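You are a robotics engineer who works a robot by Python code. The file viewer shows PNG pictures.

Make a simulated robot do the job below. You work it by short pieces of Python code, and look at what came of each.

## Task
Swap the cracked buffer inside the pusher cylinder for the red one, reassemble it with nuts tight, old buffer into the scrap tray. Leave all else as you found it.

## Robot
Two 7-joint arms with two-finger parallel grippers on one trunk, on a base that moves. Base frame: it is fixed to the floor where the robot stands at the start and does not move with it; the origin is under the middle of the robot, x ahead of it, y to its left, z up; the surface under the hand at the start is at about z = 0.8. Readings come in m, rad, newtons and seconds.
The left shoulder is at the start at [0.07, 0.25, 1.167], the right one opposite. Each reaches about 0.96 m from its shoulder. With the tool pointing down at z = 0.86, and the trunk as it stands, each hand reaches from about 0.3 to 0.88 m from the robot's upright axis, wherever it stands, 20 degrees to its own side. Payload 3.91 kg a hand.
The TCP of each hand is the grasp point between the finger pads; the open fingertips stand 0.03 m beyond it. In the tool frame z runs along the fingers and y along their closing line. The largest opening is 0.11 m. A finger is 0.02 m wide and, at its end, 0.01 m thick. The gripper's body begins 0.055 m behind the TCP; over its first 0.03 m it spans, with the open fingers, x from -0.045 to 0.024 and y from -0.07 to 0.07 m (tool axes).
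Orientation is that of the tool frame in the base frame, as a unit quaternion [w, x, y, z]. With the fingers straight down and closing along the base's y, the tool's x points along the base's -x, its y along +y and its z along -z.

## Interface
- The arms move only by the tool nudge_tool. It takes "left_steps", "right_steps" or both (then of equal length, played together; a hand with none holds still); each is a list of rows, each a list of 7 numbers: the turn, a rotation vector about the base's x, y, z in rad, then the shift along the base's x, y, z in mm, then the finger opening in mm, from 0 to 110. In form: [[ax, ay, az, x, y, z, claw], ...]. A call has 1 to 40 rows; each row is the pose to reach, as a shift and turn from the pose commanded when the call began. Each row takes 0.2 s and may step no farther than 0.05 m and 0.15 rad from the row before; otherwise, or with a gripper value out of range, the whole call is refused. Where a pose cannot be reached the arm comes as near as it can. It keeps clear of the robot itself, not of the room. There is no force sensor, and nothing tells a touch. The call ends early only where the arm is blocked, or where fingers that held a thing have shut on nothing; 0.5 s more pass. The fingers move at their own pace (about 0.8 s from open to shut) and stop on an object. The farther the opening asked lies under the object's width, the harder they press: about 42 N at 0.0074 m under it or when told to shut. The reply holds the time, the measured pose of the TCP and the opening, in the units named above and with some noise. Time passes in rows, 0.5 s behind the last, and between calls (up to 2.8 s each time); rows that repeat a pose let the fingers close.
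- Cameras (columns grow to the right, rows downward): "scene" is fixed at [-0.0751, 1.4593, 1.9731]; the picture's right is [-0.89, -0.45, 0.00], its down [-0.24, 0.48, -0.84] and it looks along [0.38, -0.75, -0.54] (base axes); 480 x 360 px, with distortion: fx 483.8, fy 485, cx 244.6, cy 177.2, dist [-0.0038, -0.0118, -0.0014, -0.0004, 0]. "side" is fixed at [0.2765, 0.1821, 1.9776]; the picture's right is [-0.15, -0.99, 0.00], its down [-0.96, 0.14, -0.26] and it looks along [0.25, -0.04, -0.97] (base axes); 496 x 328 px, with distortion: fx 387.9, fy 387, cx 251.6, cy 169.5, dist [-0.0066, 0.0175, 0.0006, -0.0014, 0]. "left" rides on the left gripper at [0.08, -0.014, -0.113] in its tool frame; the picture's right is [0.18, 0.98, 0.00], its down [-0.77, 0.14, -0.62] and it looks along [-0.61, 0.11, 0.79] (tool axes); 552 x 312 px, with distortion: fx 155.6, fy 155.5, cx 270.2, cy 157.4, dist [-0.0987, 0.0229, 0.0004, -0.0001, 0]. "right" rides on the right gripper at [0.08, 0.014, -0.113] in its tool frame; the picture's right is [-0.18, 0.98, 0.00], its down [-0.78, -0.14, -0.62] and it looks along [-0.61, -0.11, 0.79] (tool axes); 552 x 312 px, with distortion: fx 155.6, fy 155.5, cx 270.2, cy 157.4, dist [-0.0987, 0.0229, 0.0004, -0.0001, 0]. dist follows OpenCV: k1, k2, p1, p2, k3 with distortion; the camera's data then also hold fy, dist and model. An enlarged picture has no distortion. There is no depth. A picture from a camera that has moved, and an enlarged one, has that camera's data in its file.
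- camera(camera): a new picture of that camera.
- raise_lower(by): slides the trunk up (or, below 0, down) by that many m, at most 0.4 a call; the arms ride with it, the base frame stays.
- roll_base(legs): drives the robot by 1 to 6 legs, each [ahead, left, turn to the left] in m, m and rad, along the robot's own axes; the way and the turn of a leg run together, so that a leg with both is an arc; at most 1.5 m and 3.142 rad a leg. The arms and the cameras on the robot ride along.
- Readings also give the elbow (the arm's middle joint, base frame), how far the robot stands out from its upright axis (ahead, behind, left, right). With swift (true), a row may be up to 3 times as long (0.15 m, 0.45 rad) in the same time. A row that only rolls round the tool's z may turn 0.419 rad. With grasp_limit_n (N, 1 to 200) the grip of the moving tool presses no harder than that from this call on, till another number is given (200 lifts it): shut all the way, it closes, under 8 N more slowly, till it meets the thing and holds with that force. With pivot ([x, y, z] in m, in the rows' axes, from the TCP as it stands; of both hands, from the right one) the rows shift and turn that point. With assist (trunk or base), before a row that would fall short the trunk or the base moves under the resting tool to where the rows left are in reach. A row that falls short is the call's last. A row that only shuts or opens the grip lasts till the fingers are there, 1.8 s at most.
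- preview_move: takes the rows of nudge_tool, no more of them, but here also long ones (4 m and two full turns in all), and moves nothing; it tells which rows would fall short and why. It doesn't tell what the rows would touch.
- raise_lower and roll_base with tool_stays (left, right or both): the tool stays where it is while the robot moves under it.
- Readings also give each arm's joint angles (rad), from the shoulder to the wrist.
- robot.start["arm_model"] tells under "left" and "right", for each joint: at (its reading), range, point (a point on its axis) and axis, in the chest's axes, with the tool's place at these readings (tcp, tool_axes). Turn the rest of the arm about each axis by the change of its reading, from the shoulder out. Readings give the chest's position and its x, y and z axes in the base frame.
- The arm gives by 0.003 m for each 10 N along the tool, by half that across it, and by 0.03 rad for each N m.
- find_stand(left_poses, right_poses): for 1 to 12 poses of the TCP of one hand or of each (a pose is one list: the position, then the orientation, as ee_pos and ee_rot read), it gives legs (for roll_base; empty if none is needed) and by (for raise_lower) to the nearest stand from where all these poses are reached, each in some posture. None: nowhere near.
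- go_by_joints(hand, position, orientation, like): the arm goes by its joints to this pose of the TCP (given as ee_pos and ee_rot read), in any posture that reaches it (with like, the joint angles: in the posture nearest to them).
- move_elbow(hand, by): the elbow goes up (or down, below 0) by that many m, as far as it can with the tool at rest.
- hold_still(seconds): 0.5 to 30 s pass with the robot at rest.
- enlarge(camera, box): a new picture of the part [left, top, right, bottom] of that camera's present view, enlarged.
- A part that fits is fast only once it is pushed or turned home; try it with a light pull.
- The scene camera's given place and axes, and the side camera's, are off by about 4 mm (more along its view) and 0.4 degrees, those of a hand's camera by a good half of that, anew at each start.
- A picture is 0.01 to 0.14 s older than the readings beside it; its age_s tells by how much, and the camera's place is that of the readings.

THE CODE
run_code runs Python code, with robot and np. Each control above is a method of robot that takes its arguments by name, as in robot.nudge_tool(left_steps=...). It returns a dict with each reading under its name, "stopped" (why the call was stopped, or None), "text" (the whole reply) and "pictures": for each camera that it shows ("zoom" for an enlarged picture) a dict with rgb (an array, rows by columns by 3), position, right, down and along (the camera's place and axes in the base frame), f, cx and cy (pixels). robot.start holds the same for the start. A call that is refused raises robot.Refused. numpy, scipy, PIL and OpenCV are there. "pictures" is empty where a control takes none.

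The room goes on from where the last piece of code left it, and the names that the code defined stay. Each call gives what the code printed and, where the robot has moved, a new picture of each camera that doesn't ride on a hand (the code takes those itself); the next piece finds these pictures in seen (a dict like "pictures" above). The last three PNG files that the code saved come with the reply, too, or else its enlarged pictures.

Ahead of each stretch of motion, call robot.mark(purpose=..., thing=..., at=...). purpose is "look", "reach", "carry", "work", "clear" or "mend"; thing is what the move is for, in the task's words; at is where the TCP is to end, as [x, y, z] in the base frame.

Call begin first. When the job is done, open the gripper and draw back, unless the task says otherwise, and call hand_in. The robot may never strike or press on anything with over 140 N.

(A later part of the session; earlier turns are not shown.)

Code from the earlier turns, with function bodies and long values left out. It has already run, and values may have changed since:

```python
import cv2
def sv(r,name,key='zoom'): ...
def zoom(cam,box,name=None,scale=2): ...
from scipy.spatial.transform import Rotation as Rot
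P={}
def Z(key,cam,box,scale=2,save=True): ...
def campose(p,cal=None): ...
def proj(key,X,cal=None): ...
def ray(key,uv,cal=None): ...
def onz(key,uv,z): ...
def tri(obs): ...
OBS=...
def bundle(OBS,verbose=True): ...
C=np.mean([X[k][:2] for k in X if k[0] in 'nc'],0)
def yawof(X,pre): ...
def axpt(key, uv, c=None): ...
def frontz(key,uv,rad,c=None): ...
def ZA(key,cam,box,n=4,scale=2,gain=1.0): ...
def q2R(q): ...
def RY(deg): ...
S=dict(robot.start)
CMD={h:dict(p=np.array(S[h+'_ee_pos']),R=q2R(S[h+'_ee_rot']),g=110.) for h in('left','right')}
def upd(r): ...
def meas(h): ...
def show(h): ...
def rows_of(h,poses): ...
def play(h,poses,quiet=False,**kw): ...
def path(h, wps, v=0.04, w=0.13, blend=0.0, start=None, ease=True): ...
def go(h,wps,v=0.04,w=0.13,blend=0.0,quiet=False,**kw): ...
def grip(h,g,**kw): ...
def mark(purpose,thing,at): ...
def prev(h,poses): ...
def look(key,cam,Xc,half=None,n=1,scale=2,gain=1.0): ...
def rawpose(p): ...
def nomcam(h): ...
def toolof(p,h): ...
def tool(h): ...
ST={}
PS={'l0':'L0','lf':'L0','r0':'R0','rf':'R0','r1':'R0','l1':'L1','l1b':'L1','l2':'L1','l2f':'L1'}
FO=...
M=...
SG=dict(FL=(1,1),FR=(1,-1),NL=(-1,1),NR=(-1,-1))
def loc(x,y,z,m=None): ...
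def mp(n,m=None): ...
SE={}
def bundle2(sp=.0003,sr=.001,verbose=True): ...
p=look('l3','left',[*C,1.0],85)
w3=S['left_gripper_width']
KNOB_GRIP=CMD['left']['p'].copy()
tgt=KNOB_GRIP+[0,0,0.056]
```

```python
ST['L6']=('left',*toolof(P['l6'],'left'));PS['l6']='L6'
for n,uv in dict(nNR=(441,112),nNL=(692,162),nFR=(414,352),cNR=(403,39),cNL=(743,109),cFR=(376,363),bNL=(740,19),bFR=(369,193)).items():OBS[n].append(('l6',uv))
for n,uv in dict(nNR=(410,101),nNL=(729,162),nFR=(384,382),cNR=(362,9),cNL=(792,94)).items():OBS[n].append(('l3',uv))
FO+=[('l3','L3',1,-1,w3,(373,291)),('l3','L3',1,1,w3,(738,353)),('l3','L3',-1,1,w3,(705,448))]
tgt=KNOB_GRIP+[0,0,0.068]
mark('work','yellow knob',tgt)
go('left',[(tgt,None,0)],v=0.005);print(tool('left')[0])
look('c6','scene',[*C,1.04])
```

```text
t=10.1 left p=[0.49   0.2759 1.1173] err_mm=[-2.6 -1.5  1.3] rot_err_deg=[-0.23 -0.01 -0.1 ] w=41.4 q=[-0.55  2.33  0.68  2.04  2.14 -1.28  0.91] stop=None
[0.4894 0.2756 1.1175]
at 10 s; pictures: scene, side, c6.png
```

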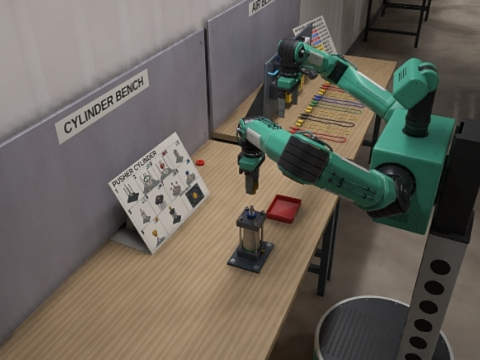

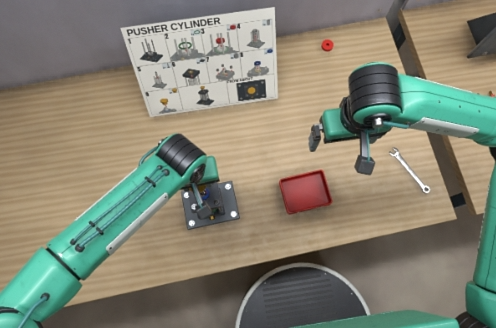

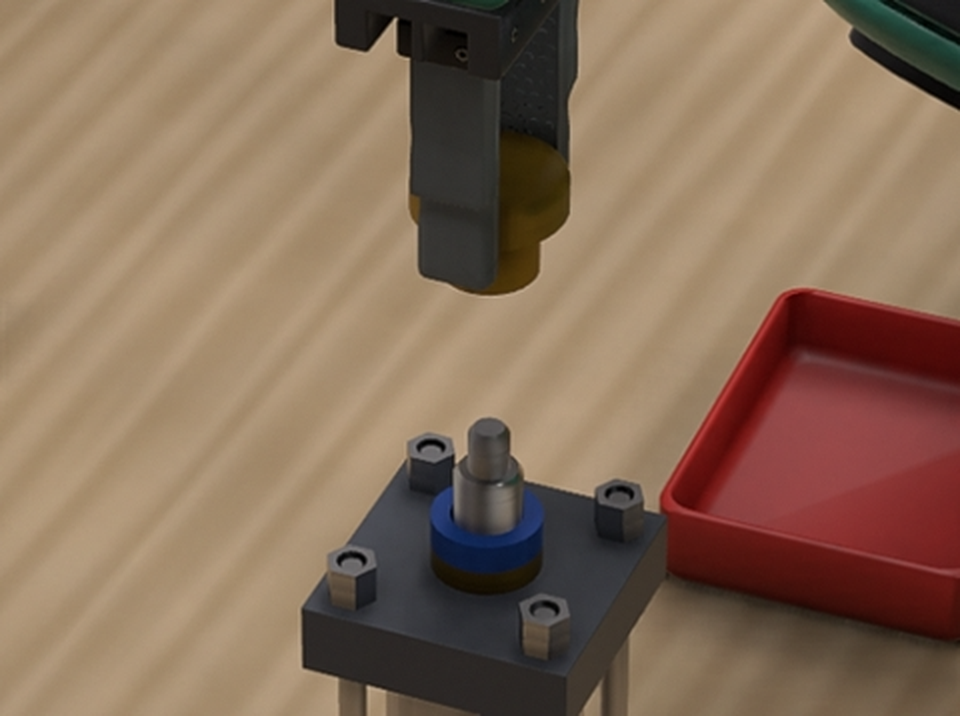

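```python
bundle2(sp=.0008,sr=.0012)
C=np.array([M['cx'],M['cy']])
def intool(key,uv,axis,val):
    p=P[key];t,R=toolof(p,p['cam']);c,d=ray(key,uv);c=R.T@(c-t);d=R.T@d;return (c+d*(val-c[axis])/d[axis])*1000
for uv in [(310,202),(235,205),(193,292),(147,295),(95,397),(20,530),(783,281),(845,297),(888,398),(935,416),(1040,630)]:print(uv,intool('l2f',uv,0,.009))
print('stub',axpt('c6',(468,440)),axpt('c6',(510,440)),axpt('c6',(489,429)),frontz('c6',(489,489),.01))
KN=np.array([0.52,0.55,0.8445])
mark('carry','yellow knob',KN)
go('left',[([0.512,0.47,1.08],None,0),(KN+[0,0,0.11],None,0),(KN+[0,0,0.003],None,0)],blend=1.3,v=0.045)
look('c7','scene',[KN[0],KN[1],0.82]);look('l7','left',[KN[0],KN[1],0.82],70)
```

```text
cost 58.29329789630818 rms px 0.7406328335556547 [('cNL', 'c0', array([-0.7, -2.5])), ('bNL', 'l6', array([-0.2, -2. ]))]
scene [-3.5522  1.5881  0.7526  0.8512 -0.0772  5.0457]
side [ 0.6275  2.0599 -1.7025  0.1993  0.4453  4.4316]
left [ 1.5607 -0.9066 -0.7575 -1.2204 -2.5095  3.7808]
right [-3.5789 -2.774   2.576  -0.2717 -0.6308 -5.4279]
{'cx': 0.4915, 'cy': 0.275, 'yaw': 0.0677, 'zn': 0.9819, 'zc': 0.9696, 'zb': 0.8156, 'an': 0.029, 'ac': 0.0397, 'bx': 0.0434, 'by': 0.0637, 'fw': 0.0095, 'fy': 0.0009, 'fz': 0.0298}
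L0 [ 0.48  0.02  0.54 -0.02 -0.38  0.05]
R0 [-0.36 -1.23 -1.12  0.88 -0.61 -0.23]
L1 [-0.1  -0.28 -0.43  0.33  0.95 -0.6 ]
L3 [-0.01  0.09 -0.32 -0.95  0.19  0.36]
L6 [-0.37  0.41  0.51 -0.17 -0.02  0.56]
(310, 202) [  9.     -33.6213  30.9392]
(235, 205) [  9.     -42.8045  26.5376]
(193, 292) [  9.     -42.7923   3.571 ]
(147, 295) [  9.     -47.438    1.4316]
(95, 397) [  9.     -47.0944 -18.6405]
(20, 530) [  9.     -47.3144 -38.4074]
(783, 281) [ 9.     33.6759 30.6982]
(845, 297) [ 9.     42.5652 28.9306]
(888, 398) [ 9.     42.3081  3.9292]
(935, 416) [ 9.     47.7641  1.47  ]
(1040, 630) [  9.      47.8067 -34.0424]
stub (np.float64(1.0126), np.float64(5.52)) (np.float64(1.0128), np.float64(6.23)) (np.float64(1.0165), np.float64(0.32)) 1.0031
t=13.0 left p=[0.5187 0.5498 0.8479] err_mm=[-1.3 -0.2  0.4] rot_err_deg=[-0.23 -0.01 -0.1 ] w=41.4 q=[-0.96  1.97  0.4   1.66  1.78 -0.97  0.35] stop=None
at 13 s; pictures: scene, side, c7.png, l7.png
```

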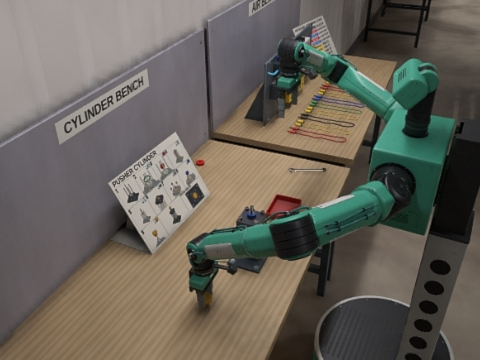

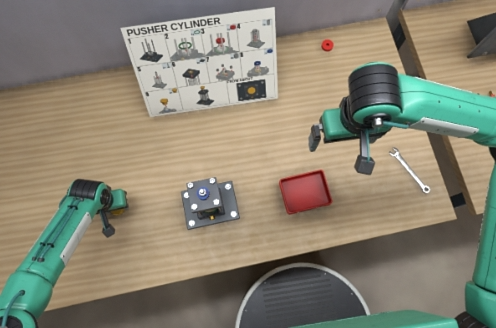

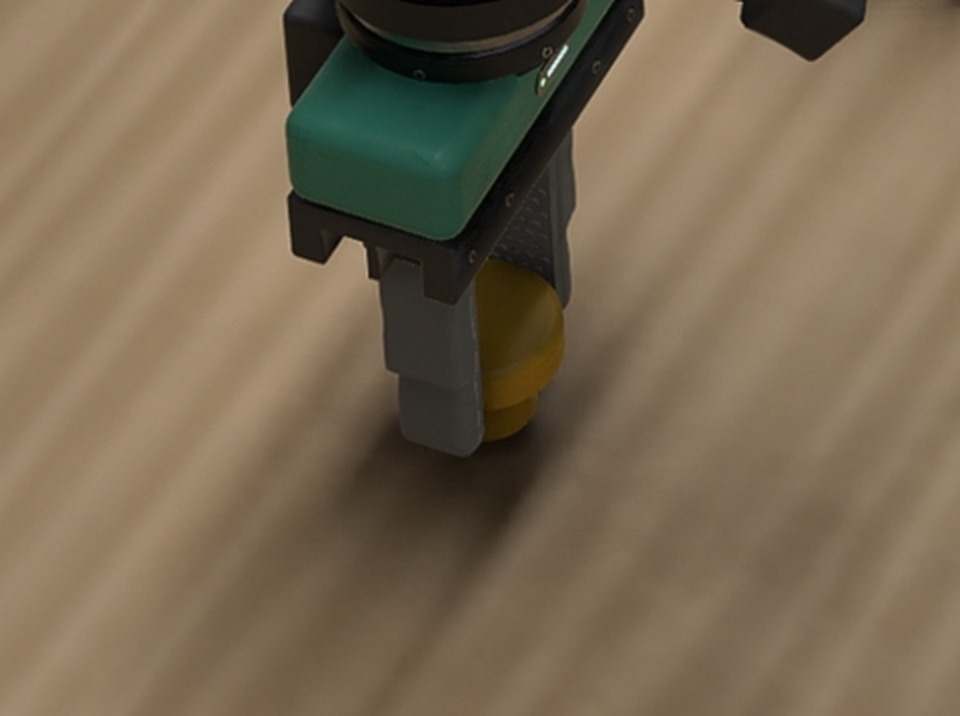

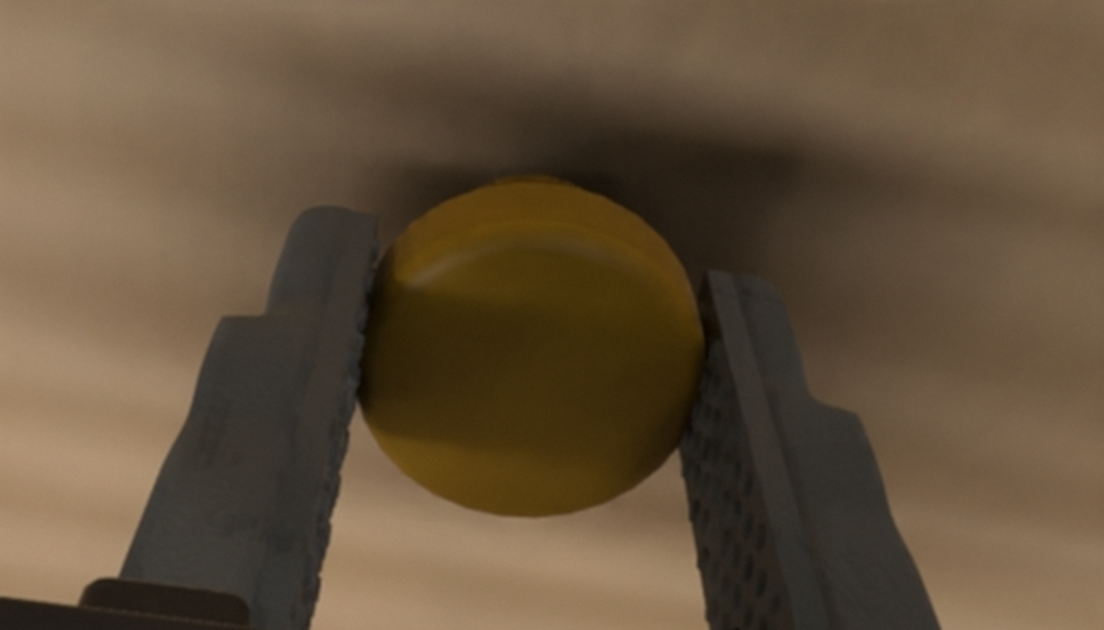

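```python
def snapbox(cam,Xc,half=None):
    p=robot.camera(camera=cam)['pictures'][cam];H,W_=p['rgb'].shape[:2]
    c,R=campose(dict(p,cam=cam));q=(np.array(Xc)-c)@R
    uv=cv2.projectPoints(q.reshape(1,3),np.zeros(3),np.zeros(3),np.array([[p['f'],0,p['cx']],[0,p['fy'],p['cy']],[0,0,1]]),np.array(p['dist']))[0].ravel()
    hw=half or W_/12;hh=hw*H/W_;u=min(max(uv[0],hw),W_-hw);v=min(max(uv[1],hh),H-hh)
    return [round(u-hw),round(v-hh),round(u+hw),round(v+hh)]
def shift(k0,k1,Xc,hw=25,hh=25,search=40):
    # image shift (mm at Xc's depth) of the patch round Xc from picture k0 to k1 (same box)
    a,b=[cv2.cvtColor(P[k]['rgb'],cv2.COLOR_RGB2GRAY).astype(np.float32) for k in(k0,k1)]
    u,v=np.round(proj(k0,Xc)/P[k0]['scale']).astype(int);t=a[v-hh:v+hh,u-hw:u+hw]
    u0,v0=max(u-hw-search,0),max(v-hh-search,0);m=cv2.matchTemplate(b[v0:v+hh+search,u0:u+hw+search],t,cv2.TM_CCOEFF_NORMED)
    _,sc,_,(x,y)=cv2.minMaxLoc(m);f=lambda l,c,r:0.5*(l-r)/(l-2*c+r)
    dx=x+(f(*m[y,x-1:x+2]) if 0<x<m.shape[1]-1 else 0)+u0-(u-hw);dy=y+(f(*m[y-1:y+2,x]) if 0<y<m.shape[0]-1 else 0)+v0-(v-hh)
    J=np.array([(proj(k0,np.array(Xc)+d)-proj(k0,Xc))/P[k0]['scale'] for d in(np.array(P[k0]['right'])*.001,np.array([0,0,.001]))]).T
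    return np.linalg.solve(J,[dx,dy]),sc   # (right mm, up mm)
Z('s3','side',[170,172,252,234])
Xb=KN+[0,0.07,0.065];bx=snapbox('scene',Xb);ZA('t0','scene',bx,2)
go('left',[(KN-[0,0,0.0015],None,0)],v=0.004)
ZA('t1','scene',bx,2);print('moved',shift('t0','t1',Xb),'asked -4.5')
KN_SET=CMD['left']['p'].copy()
OFF={'left':np.array([.0020,.0018,-.0003])}
def nutp(n,z):sx,sy=SG[n];return loc(sx*M['an'],sy*M['an'],z)
tgt=nutp('NL',1.022)+OFF['left']
mark('clear','yellow knob',KN+[0,0,0.05])
grip('left',58)
pp=path('left',[(KN+[0,0,0.05],None,58),([0.50,0.47,1.06],RY(-90),30),(tgt+[0,0.01,0.055],RY(-170),20),(tgt+[0,0,0.03],RY(-176),20),(tgt,None,20)],blend=1.0,w=0.145)
print(prev('left',pp))
mark('reach','first nut',tgt)
play('left',pp)
import os
for f in('t0.png','t1.png'):os.remove(f)
look('c8','scene',[*C,1.0]);look('l8','left',loc(0,0.01,0.97),85)
```

```text
t=13.9 left p=[0.5189 0.5484 0.8435] err_mm=[-1.1 -1.6  0.5] rot_err_deg=[-0.23 -0.01 -0.1 ] w=41.4 q=[-0.97  1.97  0.4   1.66  1.78 -0.96  0.35] stop=None
moved (array([ 0.6948, -3.9932]), 0.9800174236297607) asked -4.5
t=14.5 left p=[0.5178 0.5492 0.8427] err_mm=[-2.2 -0.8 -0.3] rot_err_deg=[-0.23  0.11  0.13] w=57.2 q=[-0.97  1.97  0.4   1.66  1.78 -0.96  0.35] stop=None
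every row is in reach
t=20.1 left p=[0.4596 0.3017 1.0218] err_mm=[-3.  -2.   0.1] rot_err_deg=[-0.12  0.11  0.13] w=20.4 q=[-0.77  2.13  0.76  2.18  1.85 -1.27 -2.11] stop=None
at 20 s; pictures: scene, side, s3.png, c8.png, l8.png
```

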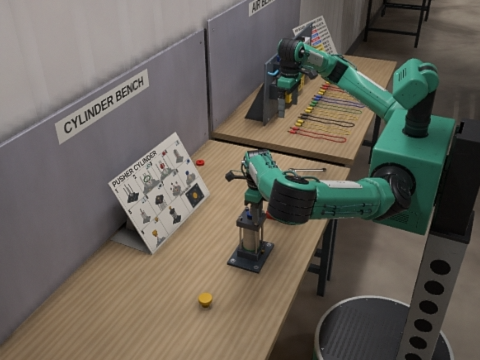

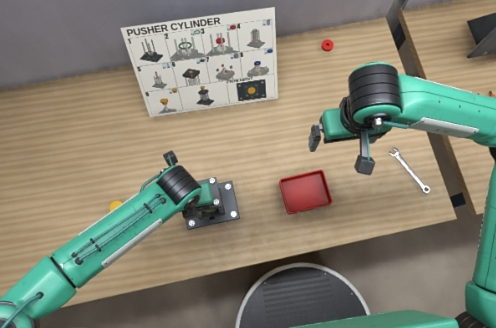

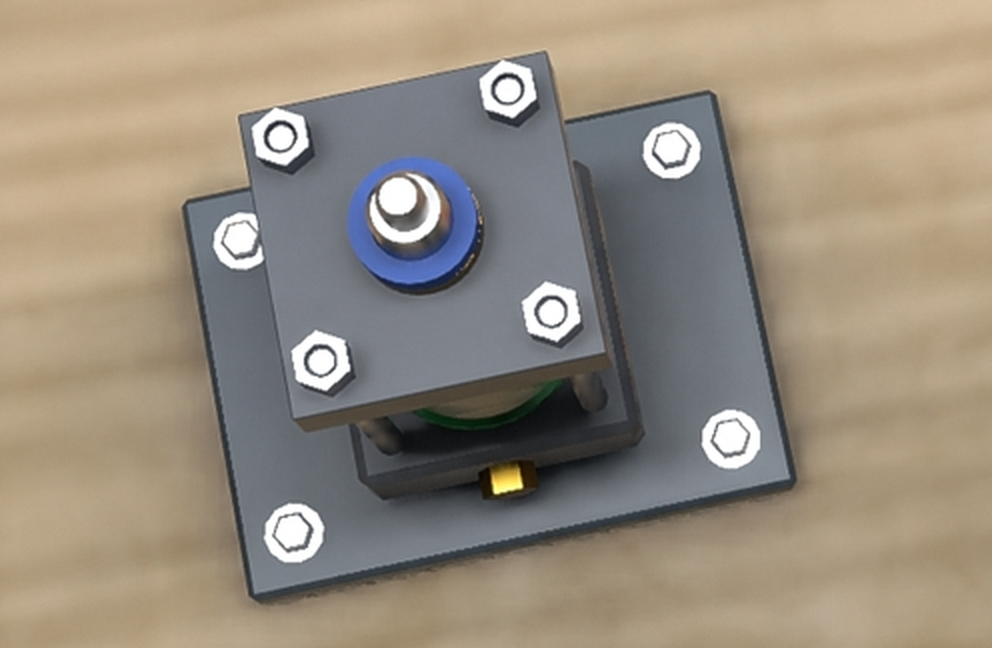

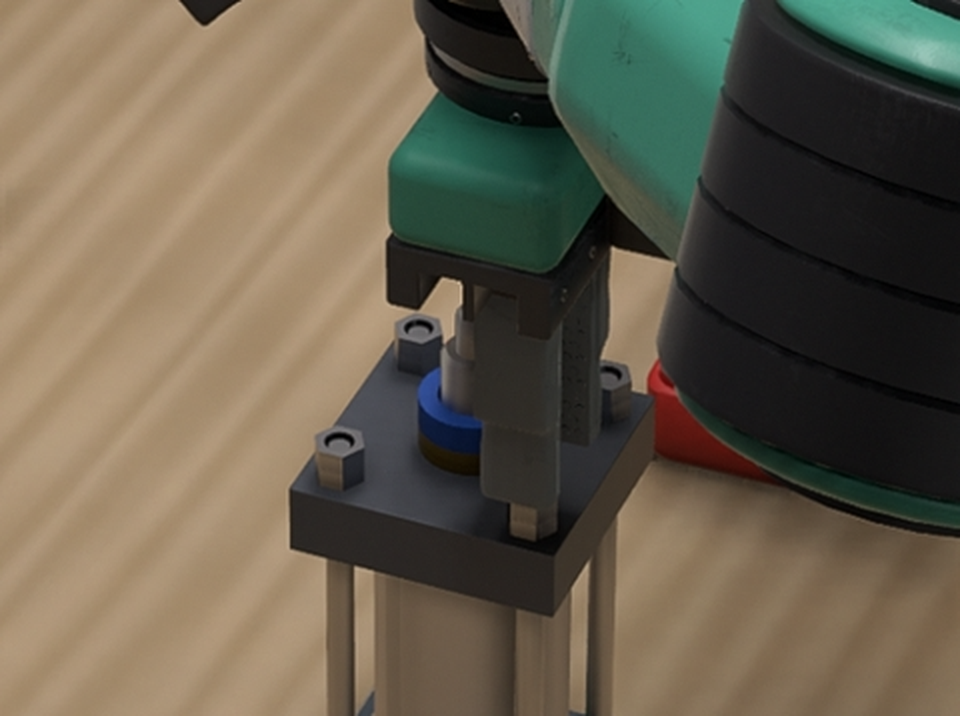

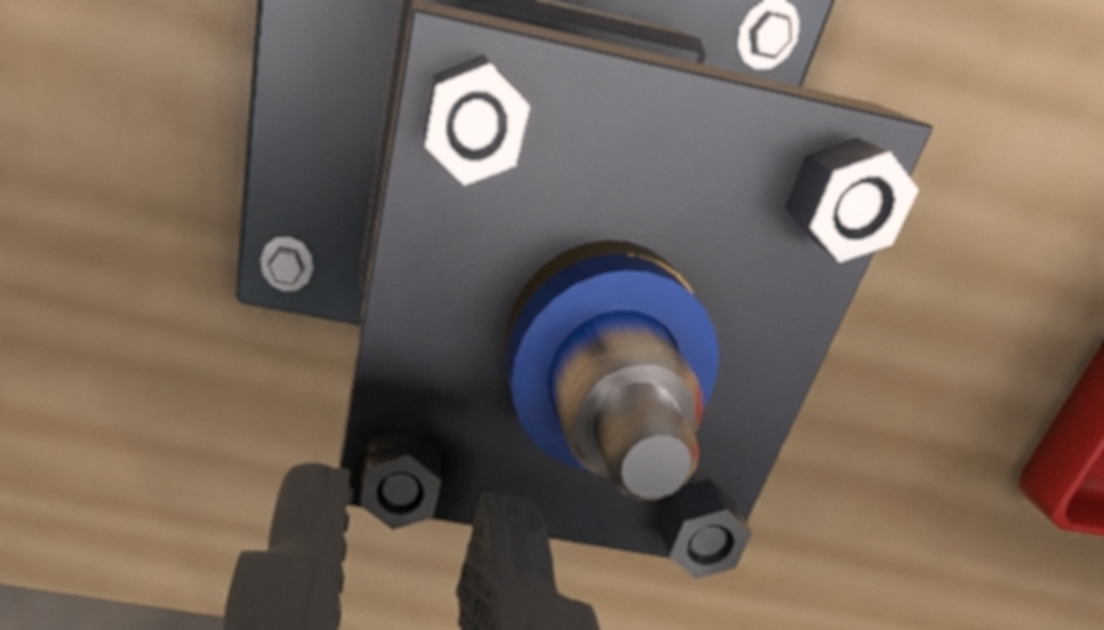

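```python
def addview(key,pts,fo=()):
    s=key.upper();ST[s]=(P[key]['cam'],*toolof(P[key],P[key]['cam']));PS[key]=s
    for n,uv in pts.items():OBS.setdefault(n,[]).append((key,uv))
    for sx,sy,uv in fo:FO.append((key,s,sx,sy,P[key]['S'][P[key]['cam']+'_gripper_width'],uv))
def fitted(key):
    s=PS[key];return ST[s][1]+SE[s][3:],Rot.from_rotvec(SE[s][:3]).as_matrix()@ST[s][2]
addview('l8',dict(nFL=(476,125),nFR=(863,208),nNL=(401,492),nNR=(710,543),cFL=(414,10),cFR=(933,126),bFR=(771,35),bNL=(286,266)),[(1,-1,(350,469)),(1,1,(482,492))])
bundle2(sp=.0008,sr=.0012)
t,R=fitted('l8');tip=t+R@[0,0,.03];print(tip,tip-nutp('NL',M['zn']),t-CMD['left']['p'])
def hexang(key,pts,z):
    q=np.array([onz(key,uv,z)[:2] for uv in pts]);c=q.mean(0);a=np.arctan2(*(q-c).T[::-1]);return np.degrees(np.angle(np.exp(6j*a).sum())/6),np.linalg.norm(q-c,axis=1).mean()*1000*np.sqrt(3),c
print(hexang('l8',[(489,62),(530,104),(516,165),(465,185),(424,146),(435,84)],M['zn']))
print(hexang('l8',[(890,151),(919,190),(891,247),(839,263),(808,226),(833,169)],M['zn']))
print(hexang('l3',[(414,56),(451,83),(444,127),(407,146),(370,120),(372,75)],M['zn']))
print(hexang('l3',[(742,120),(771,146),(757,187),(718,204),(688,179),(700,137)],M['zn']))
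print(S['text'])
```

```text
cost 63.41337761010442 rms px 0.7325546552211066 [('cNL', 'c0', array([-0.7, -2.5])), ('cNL', 'l0', array([-2. ,  0.5])), ('bNL', 'l6', array([-0.3, -2.2]))]
scene [-3.6821  1.3292  0.8205  0.9048 -0.2202  4.6874]
side [ 0.6188  2.0438 -1.9371  0.1451  0.0634  4.7955]
left [ 1.2274 -1.069  -0.5535 -1.1999 -2.5848  4.1215]
right [-3.6833 -2.8327  2.5726 -0.2585 -0.6794 -5.1455]
{'cx': 0.4919, 'cy': 0.275, 'yaw': 0.0679, 'zn': 0.9816, 'zc': 0.9694, 'zb': 0.8152, 'an': 0.029, 'ac': 0.0397, 'bx': 0.0434, 'by': 0.0637, 'fw': 0.0095, 'fy': 0.0008, 'fz': 0.0298}
L0 [ 0.47  0.17  0.84  0.17 -0.4   0.09]
R0 [-0.38 -1.27 -1.13  1.1  -0.62 -0.2 ]
L1 [-0.24  0.   -0.14  0.6   0.92 -0.68]
L3 [-0.05  0.06 -0.17 -0.73  0.13  0.38]
L6 [-0.43  0.52  0.69  0.05 -0.08  0.59]
L8 [-0.41  0.75 -1.07 -1.15  0.18 -0.07]
[0.4593 0.3004 0.9915] [-0.0017 -0.0015  0.0099] [-0.0032 -0.0033 -0.0002]
(np.float64(4.406517181206447), np.float64(13.280506139802238), array([0.52  , 0.3057]))
(np.float64(3.0618909681997715), np.float64(13.44873454790202), array([0.5239, 0.2478]))
(np.float64(6.72481986877289), np.float64(13.225547405991666), array([0.4656, 0.2439]))
(np.float64(5.975769426048603), np.float64(13.096633279165648), array([0.4617, 0.3018]))
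t: 20.1
left_ee_pos: [0.4596, 0.3017, 1.0218]
left_ee_rot: [0.001, 0.999, 0.036, -0.001]
left_gripper_width: 0.0204
left_joint angles: [-0.77, 2.133, 0.756, 2.183, 1.848, -1.271, -2.107]
left_elbow: [0.2368, 0.5812, 1.3204]
right_ee_pos: [0.4994, -0.0335, 1.264]
right_ee_rot: [-0.001, -0.001, 1.0, 0.0]
right_gripper_width: 0.1099
right_joint angles: [1.883, 0.33, -1.19, 1.634, -1.213, 2.012, -1.7]
right_elbow: [0.4344, -0.364, 1.2928]
left joints allow a turn about the tool's z of: [0.873, -5.236]
trunk travel left (down, up): [-0.602, 0.338]
robot x, y, heading: [0.0014, 0.0021, -0.001]
stands out: [0.566, 0.29, 0.667, 0.438]
chest position: [0.0033, 0.0024, 1.166]
chest axes: [[1.0, 0.0, -0.0036], [0.0, 1.0, -0.0011], [0.0036, 0.0011, 1.0]]
at 20 s; pictures: none, as the robot has not moved
```

```python
OFF['left']=np.array([.0031,.0031,.0])
tgt=nutp('NL',1.0012)+OFF['left']
mark('reach','first nut',tgt)
go('left',[(tgt+[0,0,0.012],RY(-174.5),20),(tgt,None,20)],v=0.012);print(tool('left')[0])
look('l9','left',loc(0,0.01,0.97),95)
grip('left',0);print(tool('left')[0])
look('l10','left',nutp('NL',.98),46,n=3,gain=1.8);look('c8','scene',[*C,1.0])
```

```text
t=21.2 left p=[0.4613 0.3037 1.0026] err_mm=[-2.9 -1.3  1.4] rot_err_deg=[-0.36  0.33 -0.11] w=20.4 q=[-0.8   2.13  0.73  2.18  1.81 -1.23 -2.08] stop=None
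[0.462  0.3037 1.0024]
t=21.8 left p=[0.4603 0.3019 1.0026] err_mm=[-3.9 -3.1  1.4] rot_err_deg=[-0.11 -0.01  0.  ] w=12.2 q=[-0.8   2.13  0.73  2.18  1.8  -1.23 -2.08] stop=None
[0.4619 0.3023 1.0017]
at 22 s; pictures: scene, side, l9.png, l10.png, c8.png
```

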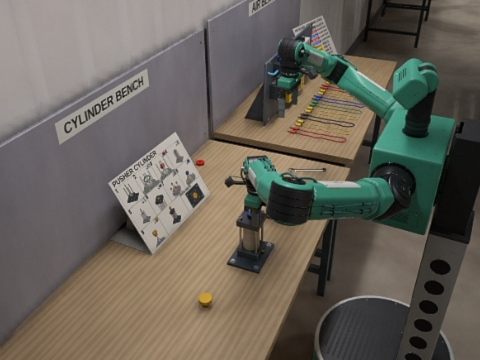

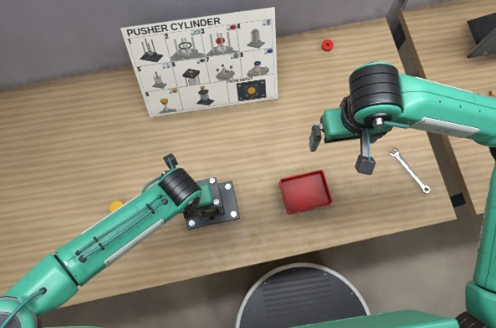

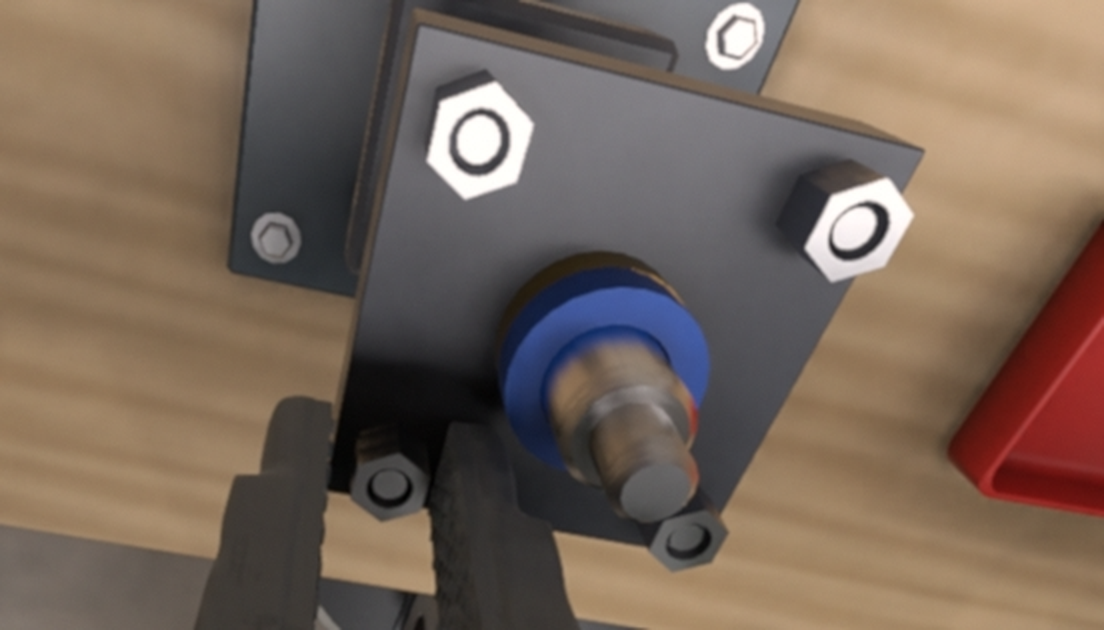

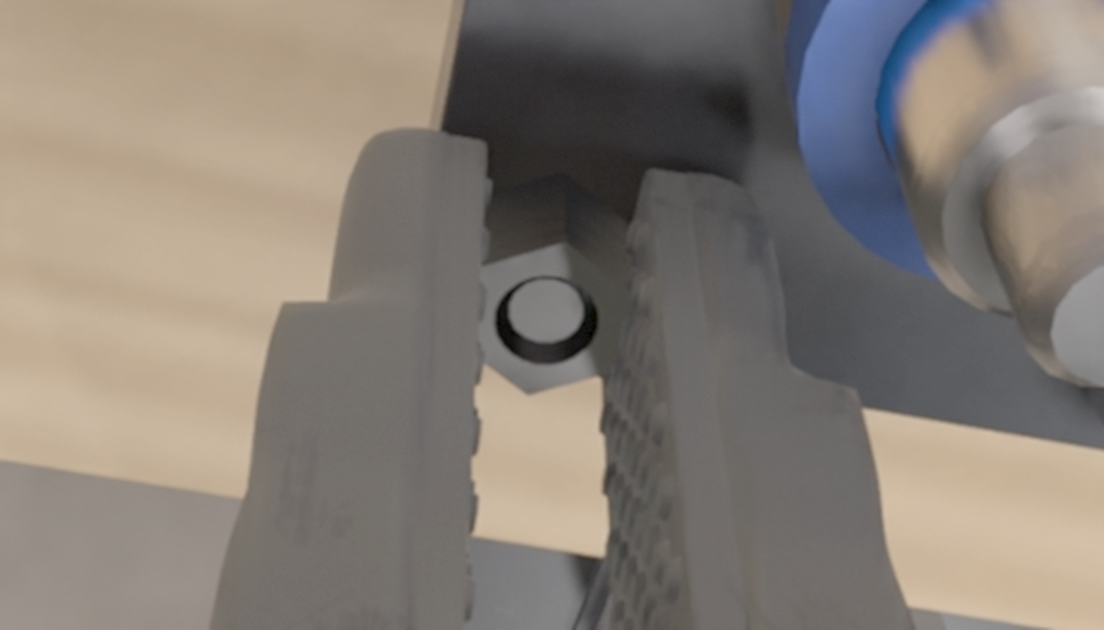

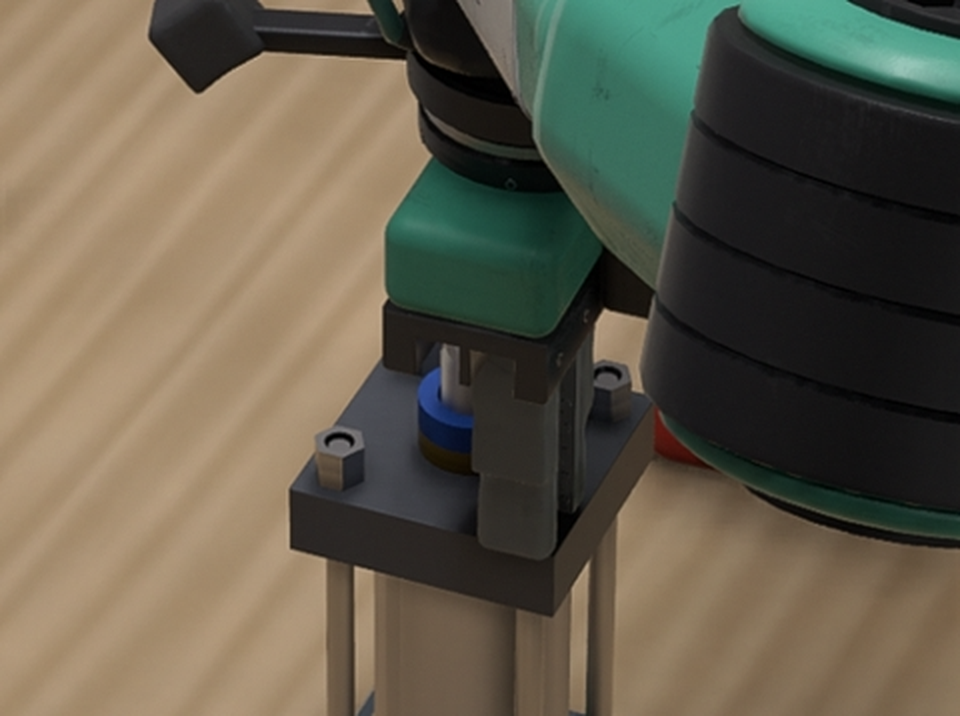

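```python
addview('l9',dict(nFL=(479,141),nFR=(859,231),nNL=(389,487),nNR=(688,540),cFL=(418,24),cFR=(925,150),bFR=(737,37),bNL=(274,240)),[(1,-1,(331,403)),(1,1,(450,422))])
bundle2(sp=.0008,sr=.0012,verbose=False)
t,R=fitted('l9');tip=t+R@[0,0,.03];print(tip,tip-nutp('NL',M['zn']),t-CMD['left']['p'])
print('nut in tool',intool('l10',(546,320),2,t[2]-M['zn']),intool('l10',(487,141),2,.03),intool('l10',(648,169),2,.03))
YAW={'left':-174.5}
def spin(h,to,dz=0,g=None,step=22,dxy=(0,0),ease=True):
    a=YAW[h];p0=CMD[h]['p'];g=CMD[h]['g'] if g is None else g;n=1
    while True:
        d=np.array([min(1,(i+1)/2.,(n-i)/2.) if ease else 1 for i in range(n)])
        if d.sum()*step>=abs(to-a):break
        n+=1
    YAW[h]=to
    return [(p0+np.array([*dxy,dz])*f,RY(a+(to-a)*f),g) for f in np.cumsum(d)/d.sum()]
mark('work','first nut',CMD['left']['p'])
play('left',spin('left',-150,step=6,dxy=(-.0004,-.0005)))
look('l11','left',nutp('NL',.98),46,n=3,gain=1.8)
```

```text
[0.4613 0.3032 0.9716] [ 0.0002  0.0011 -0.0101] [-0.0026 -0.0018  0.0004]
nut in tool [-0.3375  0.0402 19.8853] [ 9.6373 -6.7227 30.    ] [ 9.5066  6.9264 30.    ]
t=23.4 left p=[0.4604 0.302  1.0027] err_mm=[-3.4 -2.5  1.5] rot_err_deg=[-0.11 -0.03 -0.09] w=12.1 q=[-0.78  2.15  0.7   2.18  1.81 -1.21 -1.65] stop=None
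at 23 s; pictures: scene, side, l11.png
```

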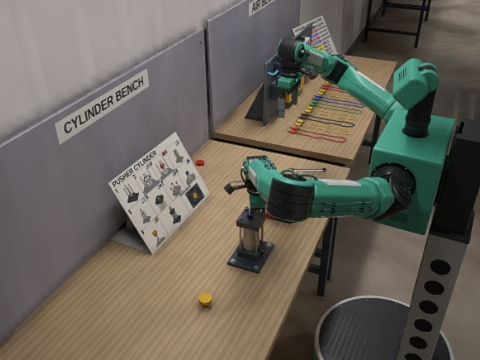

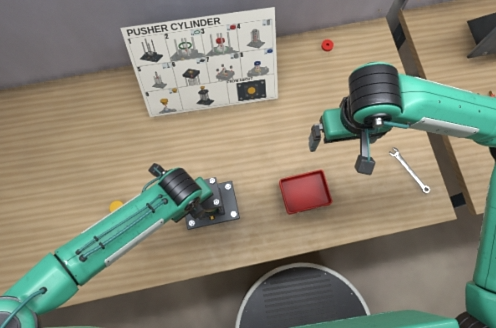

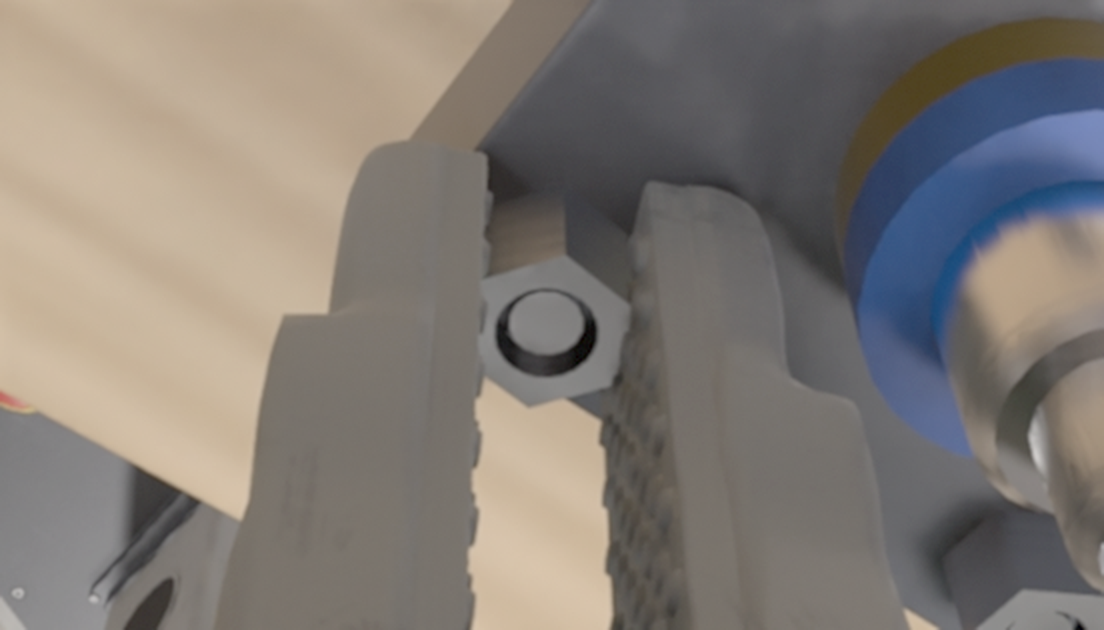

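```python
pp=spin('left',112,dz=0.0012)
print(prev('left',pp))
try:
    r=play('left',pp);print([l for l in r['text'].split('\n') if 'allow' in l])
except robot.Refused as e:
    print('refused',e);YAW['left']=-150
look('l12','left',nutp('NL',.98),46,n=3,gain=1.8);look('c8','scene',[*C,1.0])
```

```text
left hand would fall short: row 9, 10, 11, 12, 13 (row 9: joint 1, 7 at its end (1 is at the shoulder); short by 0.002 m and 1.641 rad; another posture of the arm reaches the last pose; with assist the robot looks for a place from which the rows are in reach)
t=26.5 left p=[0.4614 0.3023 1.0034] err_mm=[-2.4 -2.2  1. ] rot_err_deg=[ 0.1   0.35 -0.08] w=12.1 q=[-0.58  2.38  0.38  2.18  1.99 -0.95  2.82] stop=None
["left joints allow a turn about the tool's z of: [5.934, -0.175]"]
at 26 s; pictures: scene, side, l12.png, c8.png
```

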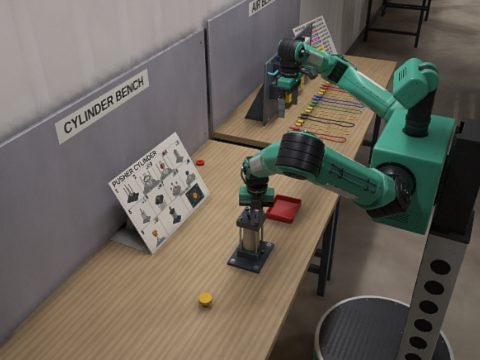

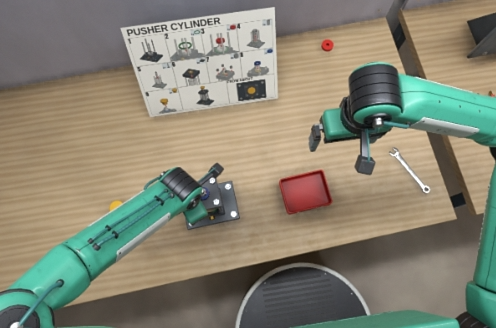

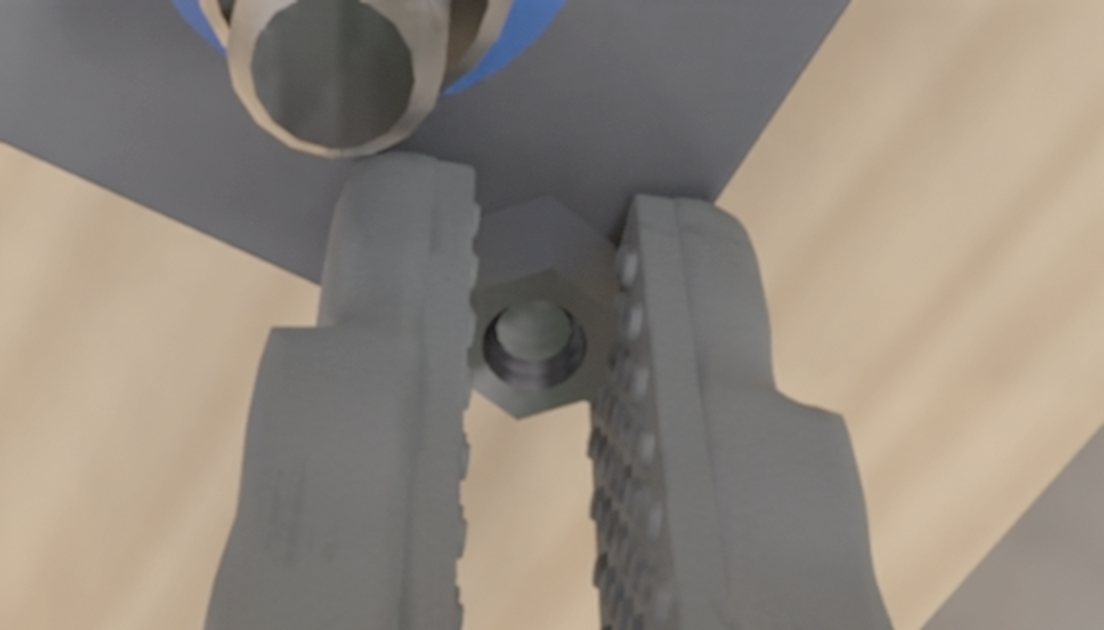

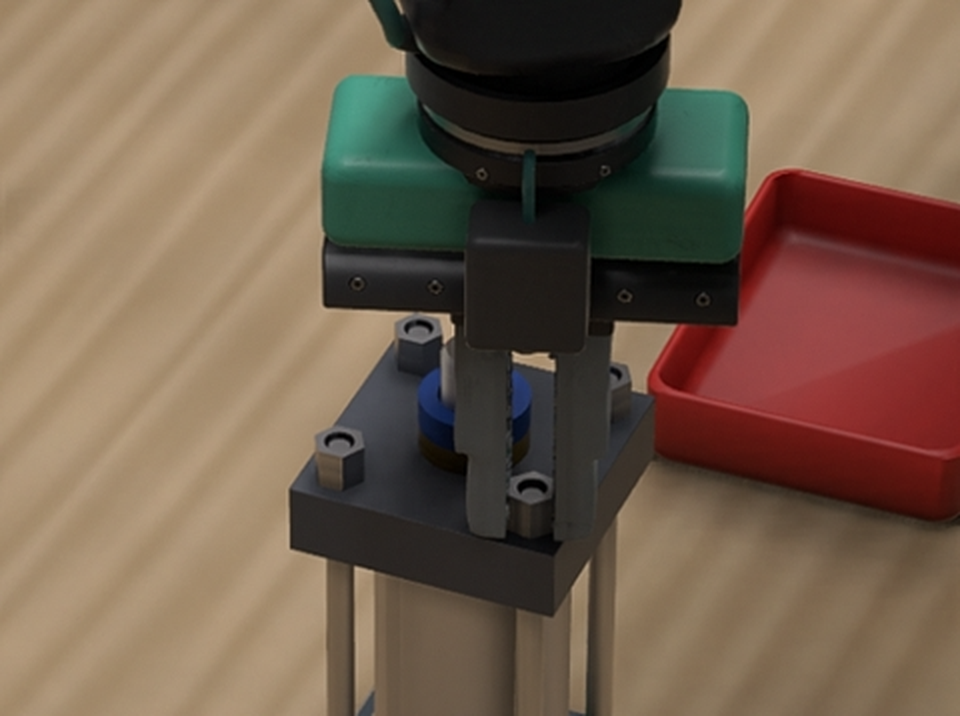

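```python
def spin2(p0,a,b,dp,g,step=23.5,tail=3.):
    n=1
    while True:
        d=np.array([min(1,(i+1)/2.,(n-i)/tail) for i in range(n)])
        if d.sum()*step>=abs(b-a):break
        n+=1
    return [(np.array(p0)+np.array(dp)*f,RY(a+(b-a)*f),g) for f in np.cumsum(d)/d.sum()]
TURN={'NL':286.5}
PITCH=.00135
def unstroke(n,span=300,extra=0.):
    p=CMD['left']['p'];y=YAW['left'];dz=PITCH*span/360+extra
    pp=[(p,RY(y),20)]+spin2(p,y,y-span,[0,0,0],20,tail=4.)+[(p,RY(y-span),0)]+spin2(p,y-span,y,[0,0,dz],0)
    play('left',pp);TURN[n]+=span
mark('work','first nut',CMD['left']['p']+[0,0,.002])
unstroke('NL');unstroke('NL');print(TURN)
look('l12','left',nutp('NL',.98),46,n=3,gain=1.8);look('c8','scene',nutp('NL',.98),20,n=3,gain=1.5)
```

```text
t=34.1 left p=[0.4608 0.3016 1.0042] err_mm=[-3.  -2.9  0.7] rot_err_deg=[-0.06  0.32  0.43] w=12.1 q=[-0.56  2.4   0.35  2.18  2.02 -0.92  2.8 ] stop=None
t=41.7 left p=[0.4606 0.3031 1.0053] err_mm=[-3.2 -1.4  0.6] rot_err_deg=[-0.13  0.22  0.27] w=12.1 q=[-0.56  2.39  0.37  2.18  2.01 -0.94  2.81] stop=None
{'NL': 886.5}
at 42 s; pictures: scene, side, l12.png, c8.png
```

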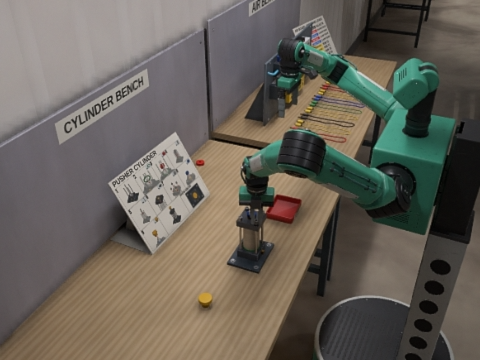

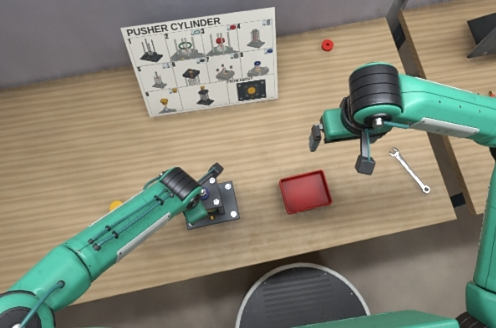

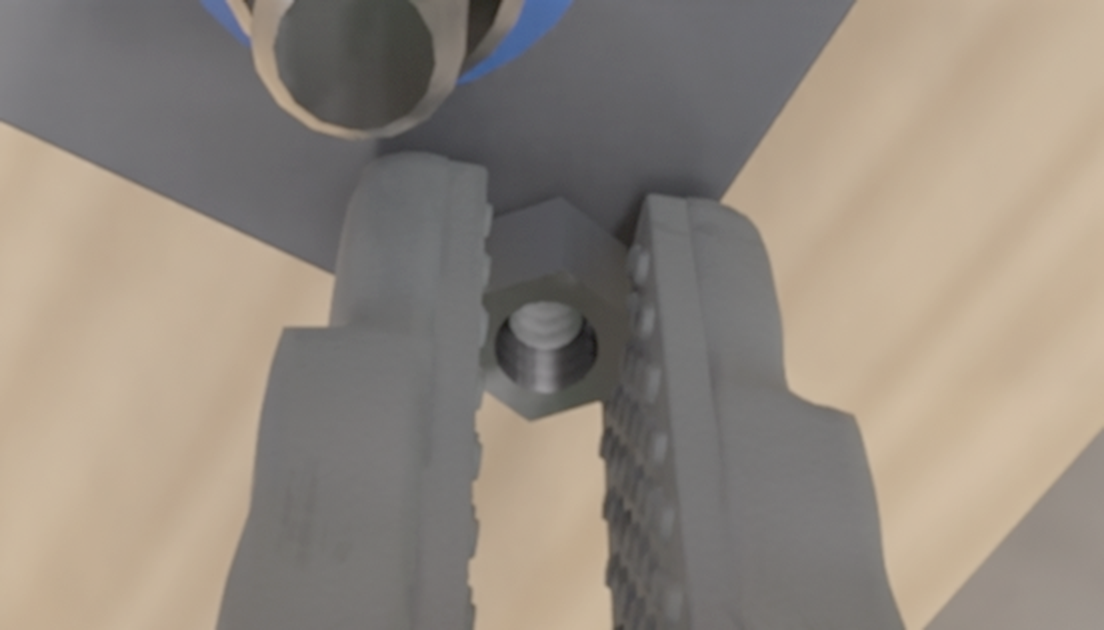

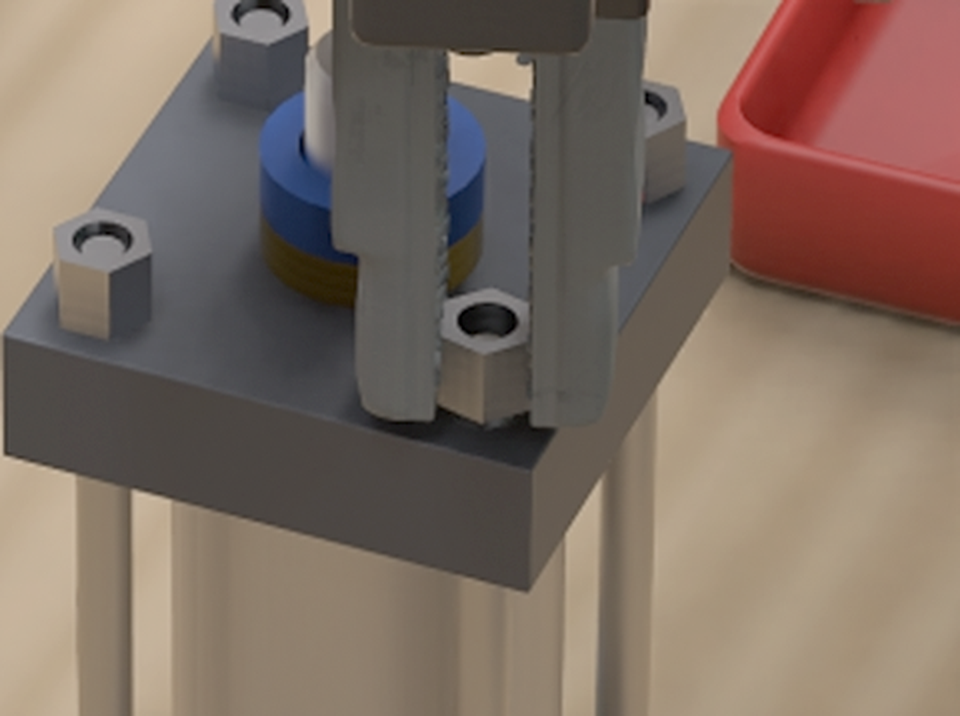

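```python
z1=axpt('c8',(487,320),nutp('NL',0));z0=axpt('c8',(102,239),nutp('FL',0));print(z1,z0,(z1[0]-z0[0])/886.5*360)
bx=snapbox('scene',nutp('NL',.985));ZA('t0','scene',bx,3)
HN=z1[0]-z0[0];EX=0.
PITCH=.00125
def unstroke(n,span=300,extra=0.0012):
    global EX
    p=CMD['left']['p'];y=YAW['left'];dz=PITCH*span/360+extra;p1=p-[0,0,EX]
    pp=[(p,RY(y),20)]+spin2(p,y,y-span,[0,0,-EX],20,tail=4.)+[(p1,RY(y-span),0)]+spin2(p1,y-span,y,[0,0,dz],0)
    play('left',pp);TURN[n]+=span;EX=extra
mark('work','first nut',CMD['left']['p']+[0,0,.004])
last=0
for i in range(3):
    unstroke('NL');ZA('t1','scene',bx,3);s,sc=shift('t0','t1',nutp('NL',M['zn']+HN-.002),9,10,20);print(TURN,s,sc,HN*1000+s[1])
    if s[1]-last>1.55 or s[1]-last<0.6:break
    last=s[1]
look('l12','left',nutp('NL',.98),46,n=3,gain=1.8);look('c8','scene',nutp('NL',.98),20,n=3,gain=1.5);os.remove('t0.png');os.remove('t1.png')
```

```text
(np.float64(0.9849), np.float64(0.15)) (np.float64(0.9819), np.float64(0.22)) 0.001218274111675128
t=49.3 left p=[0.4608 0.3024 1.0058] err_mm=[-3.  -2.1 -1.1] rot_err_deg=[-0.13  0.22  0.33] w=12.1 q=[-0.56  2.38  0.37  2.18  2.01 -0.94  2.81] stop=None
{'NL': 1186.5} [0.0083 0.9729] 0.9484325051307678 3.9729050059425517
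t=56.7 left p=[0.4608 0.3023 1.0082] err_mm=[-3.  -2.2  0.3] rot_err_deg=[-0.25  0.03  0.02] w=12.1 q=[-0.55  2.38  0.37  2.18  2.01 -0.94  2.8 ] stop=None
{'NL': 1486.5} [-0.1277  3.4227] 0.973246157169342 6.422711631050332
at 57 s; pictures: scene, side, l12.png, c8.png
```

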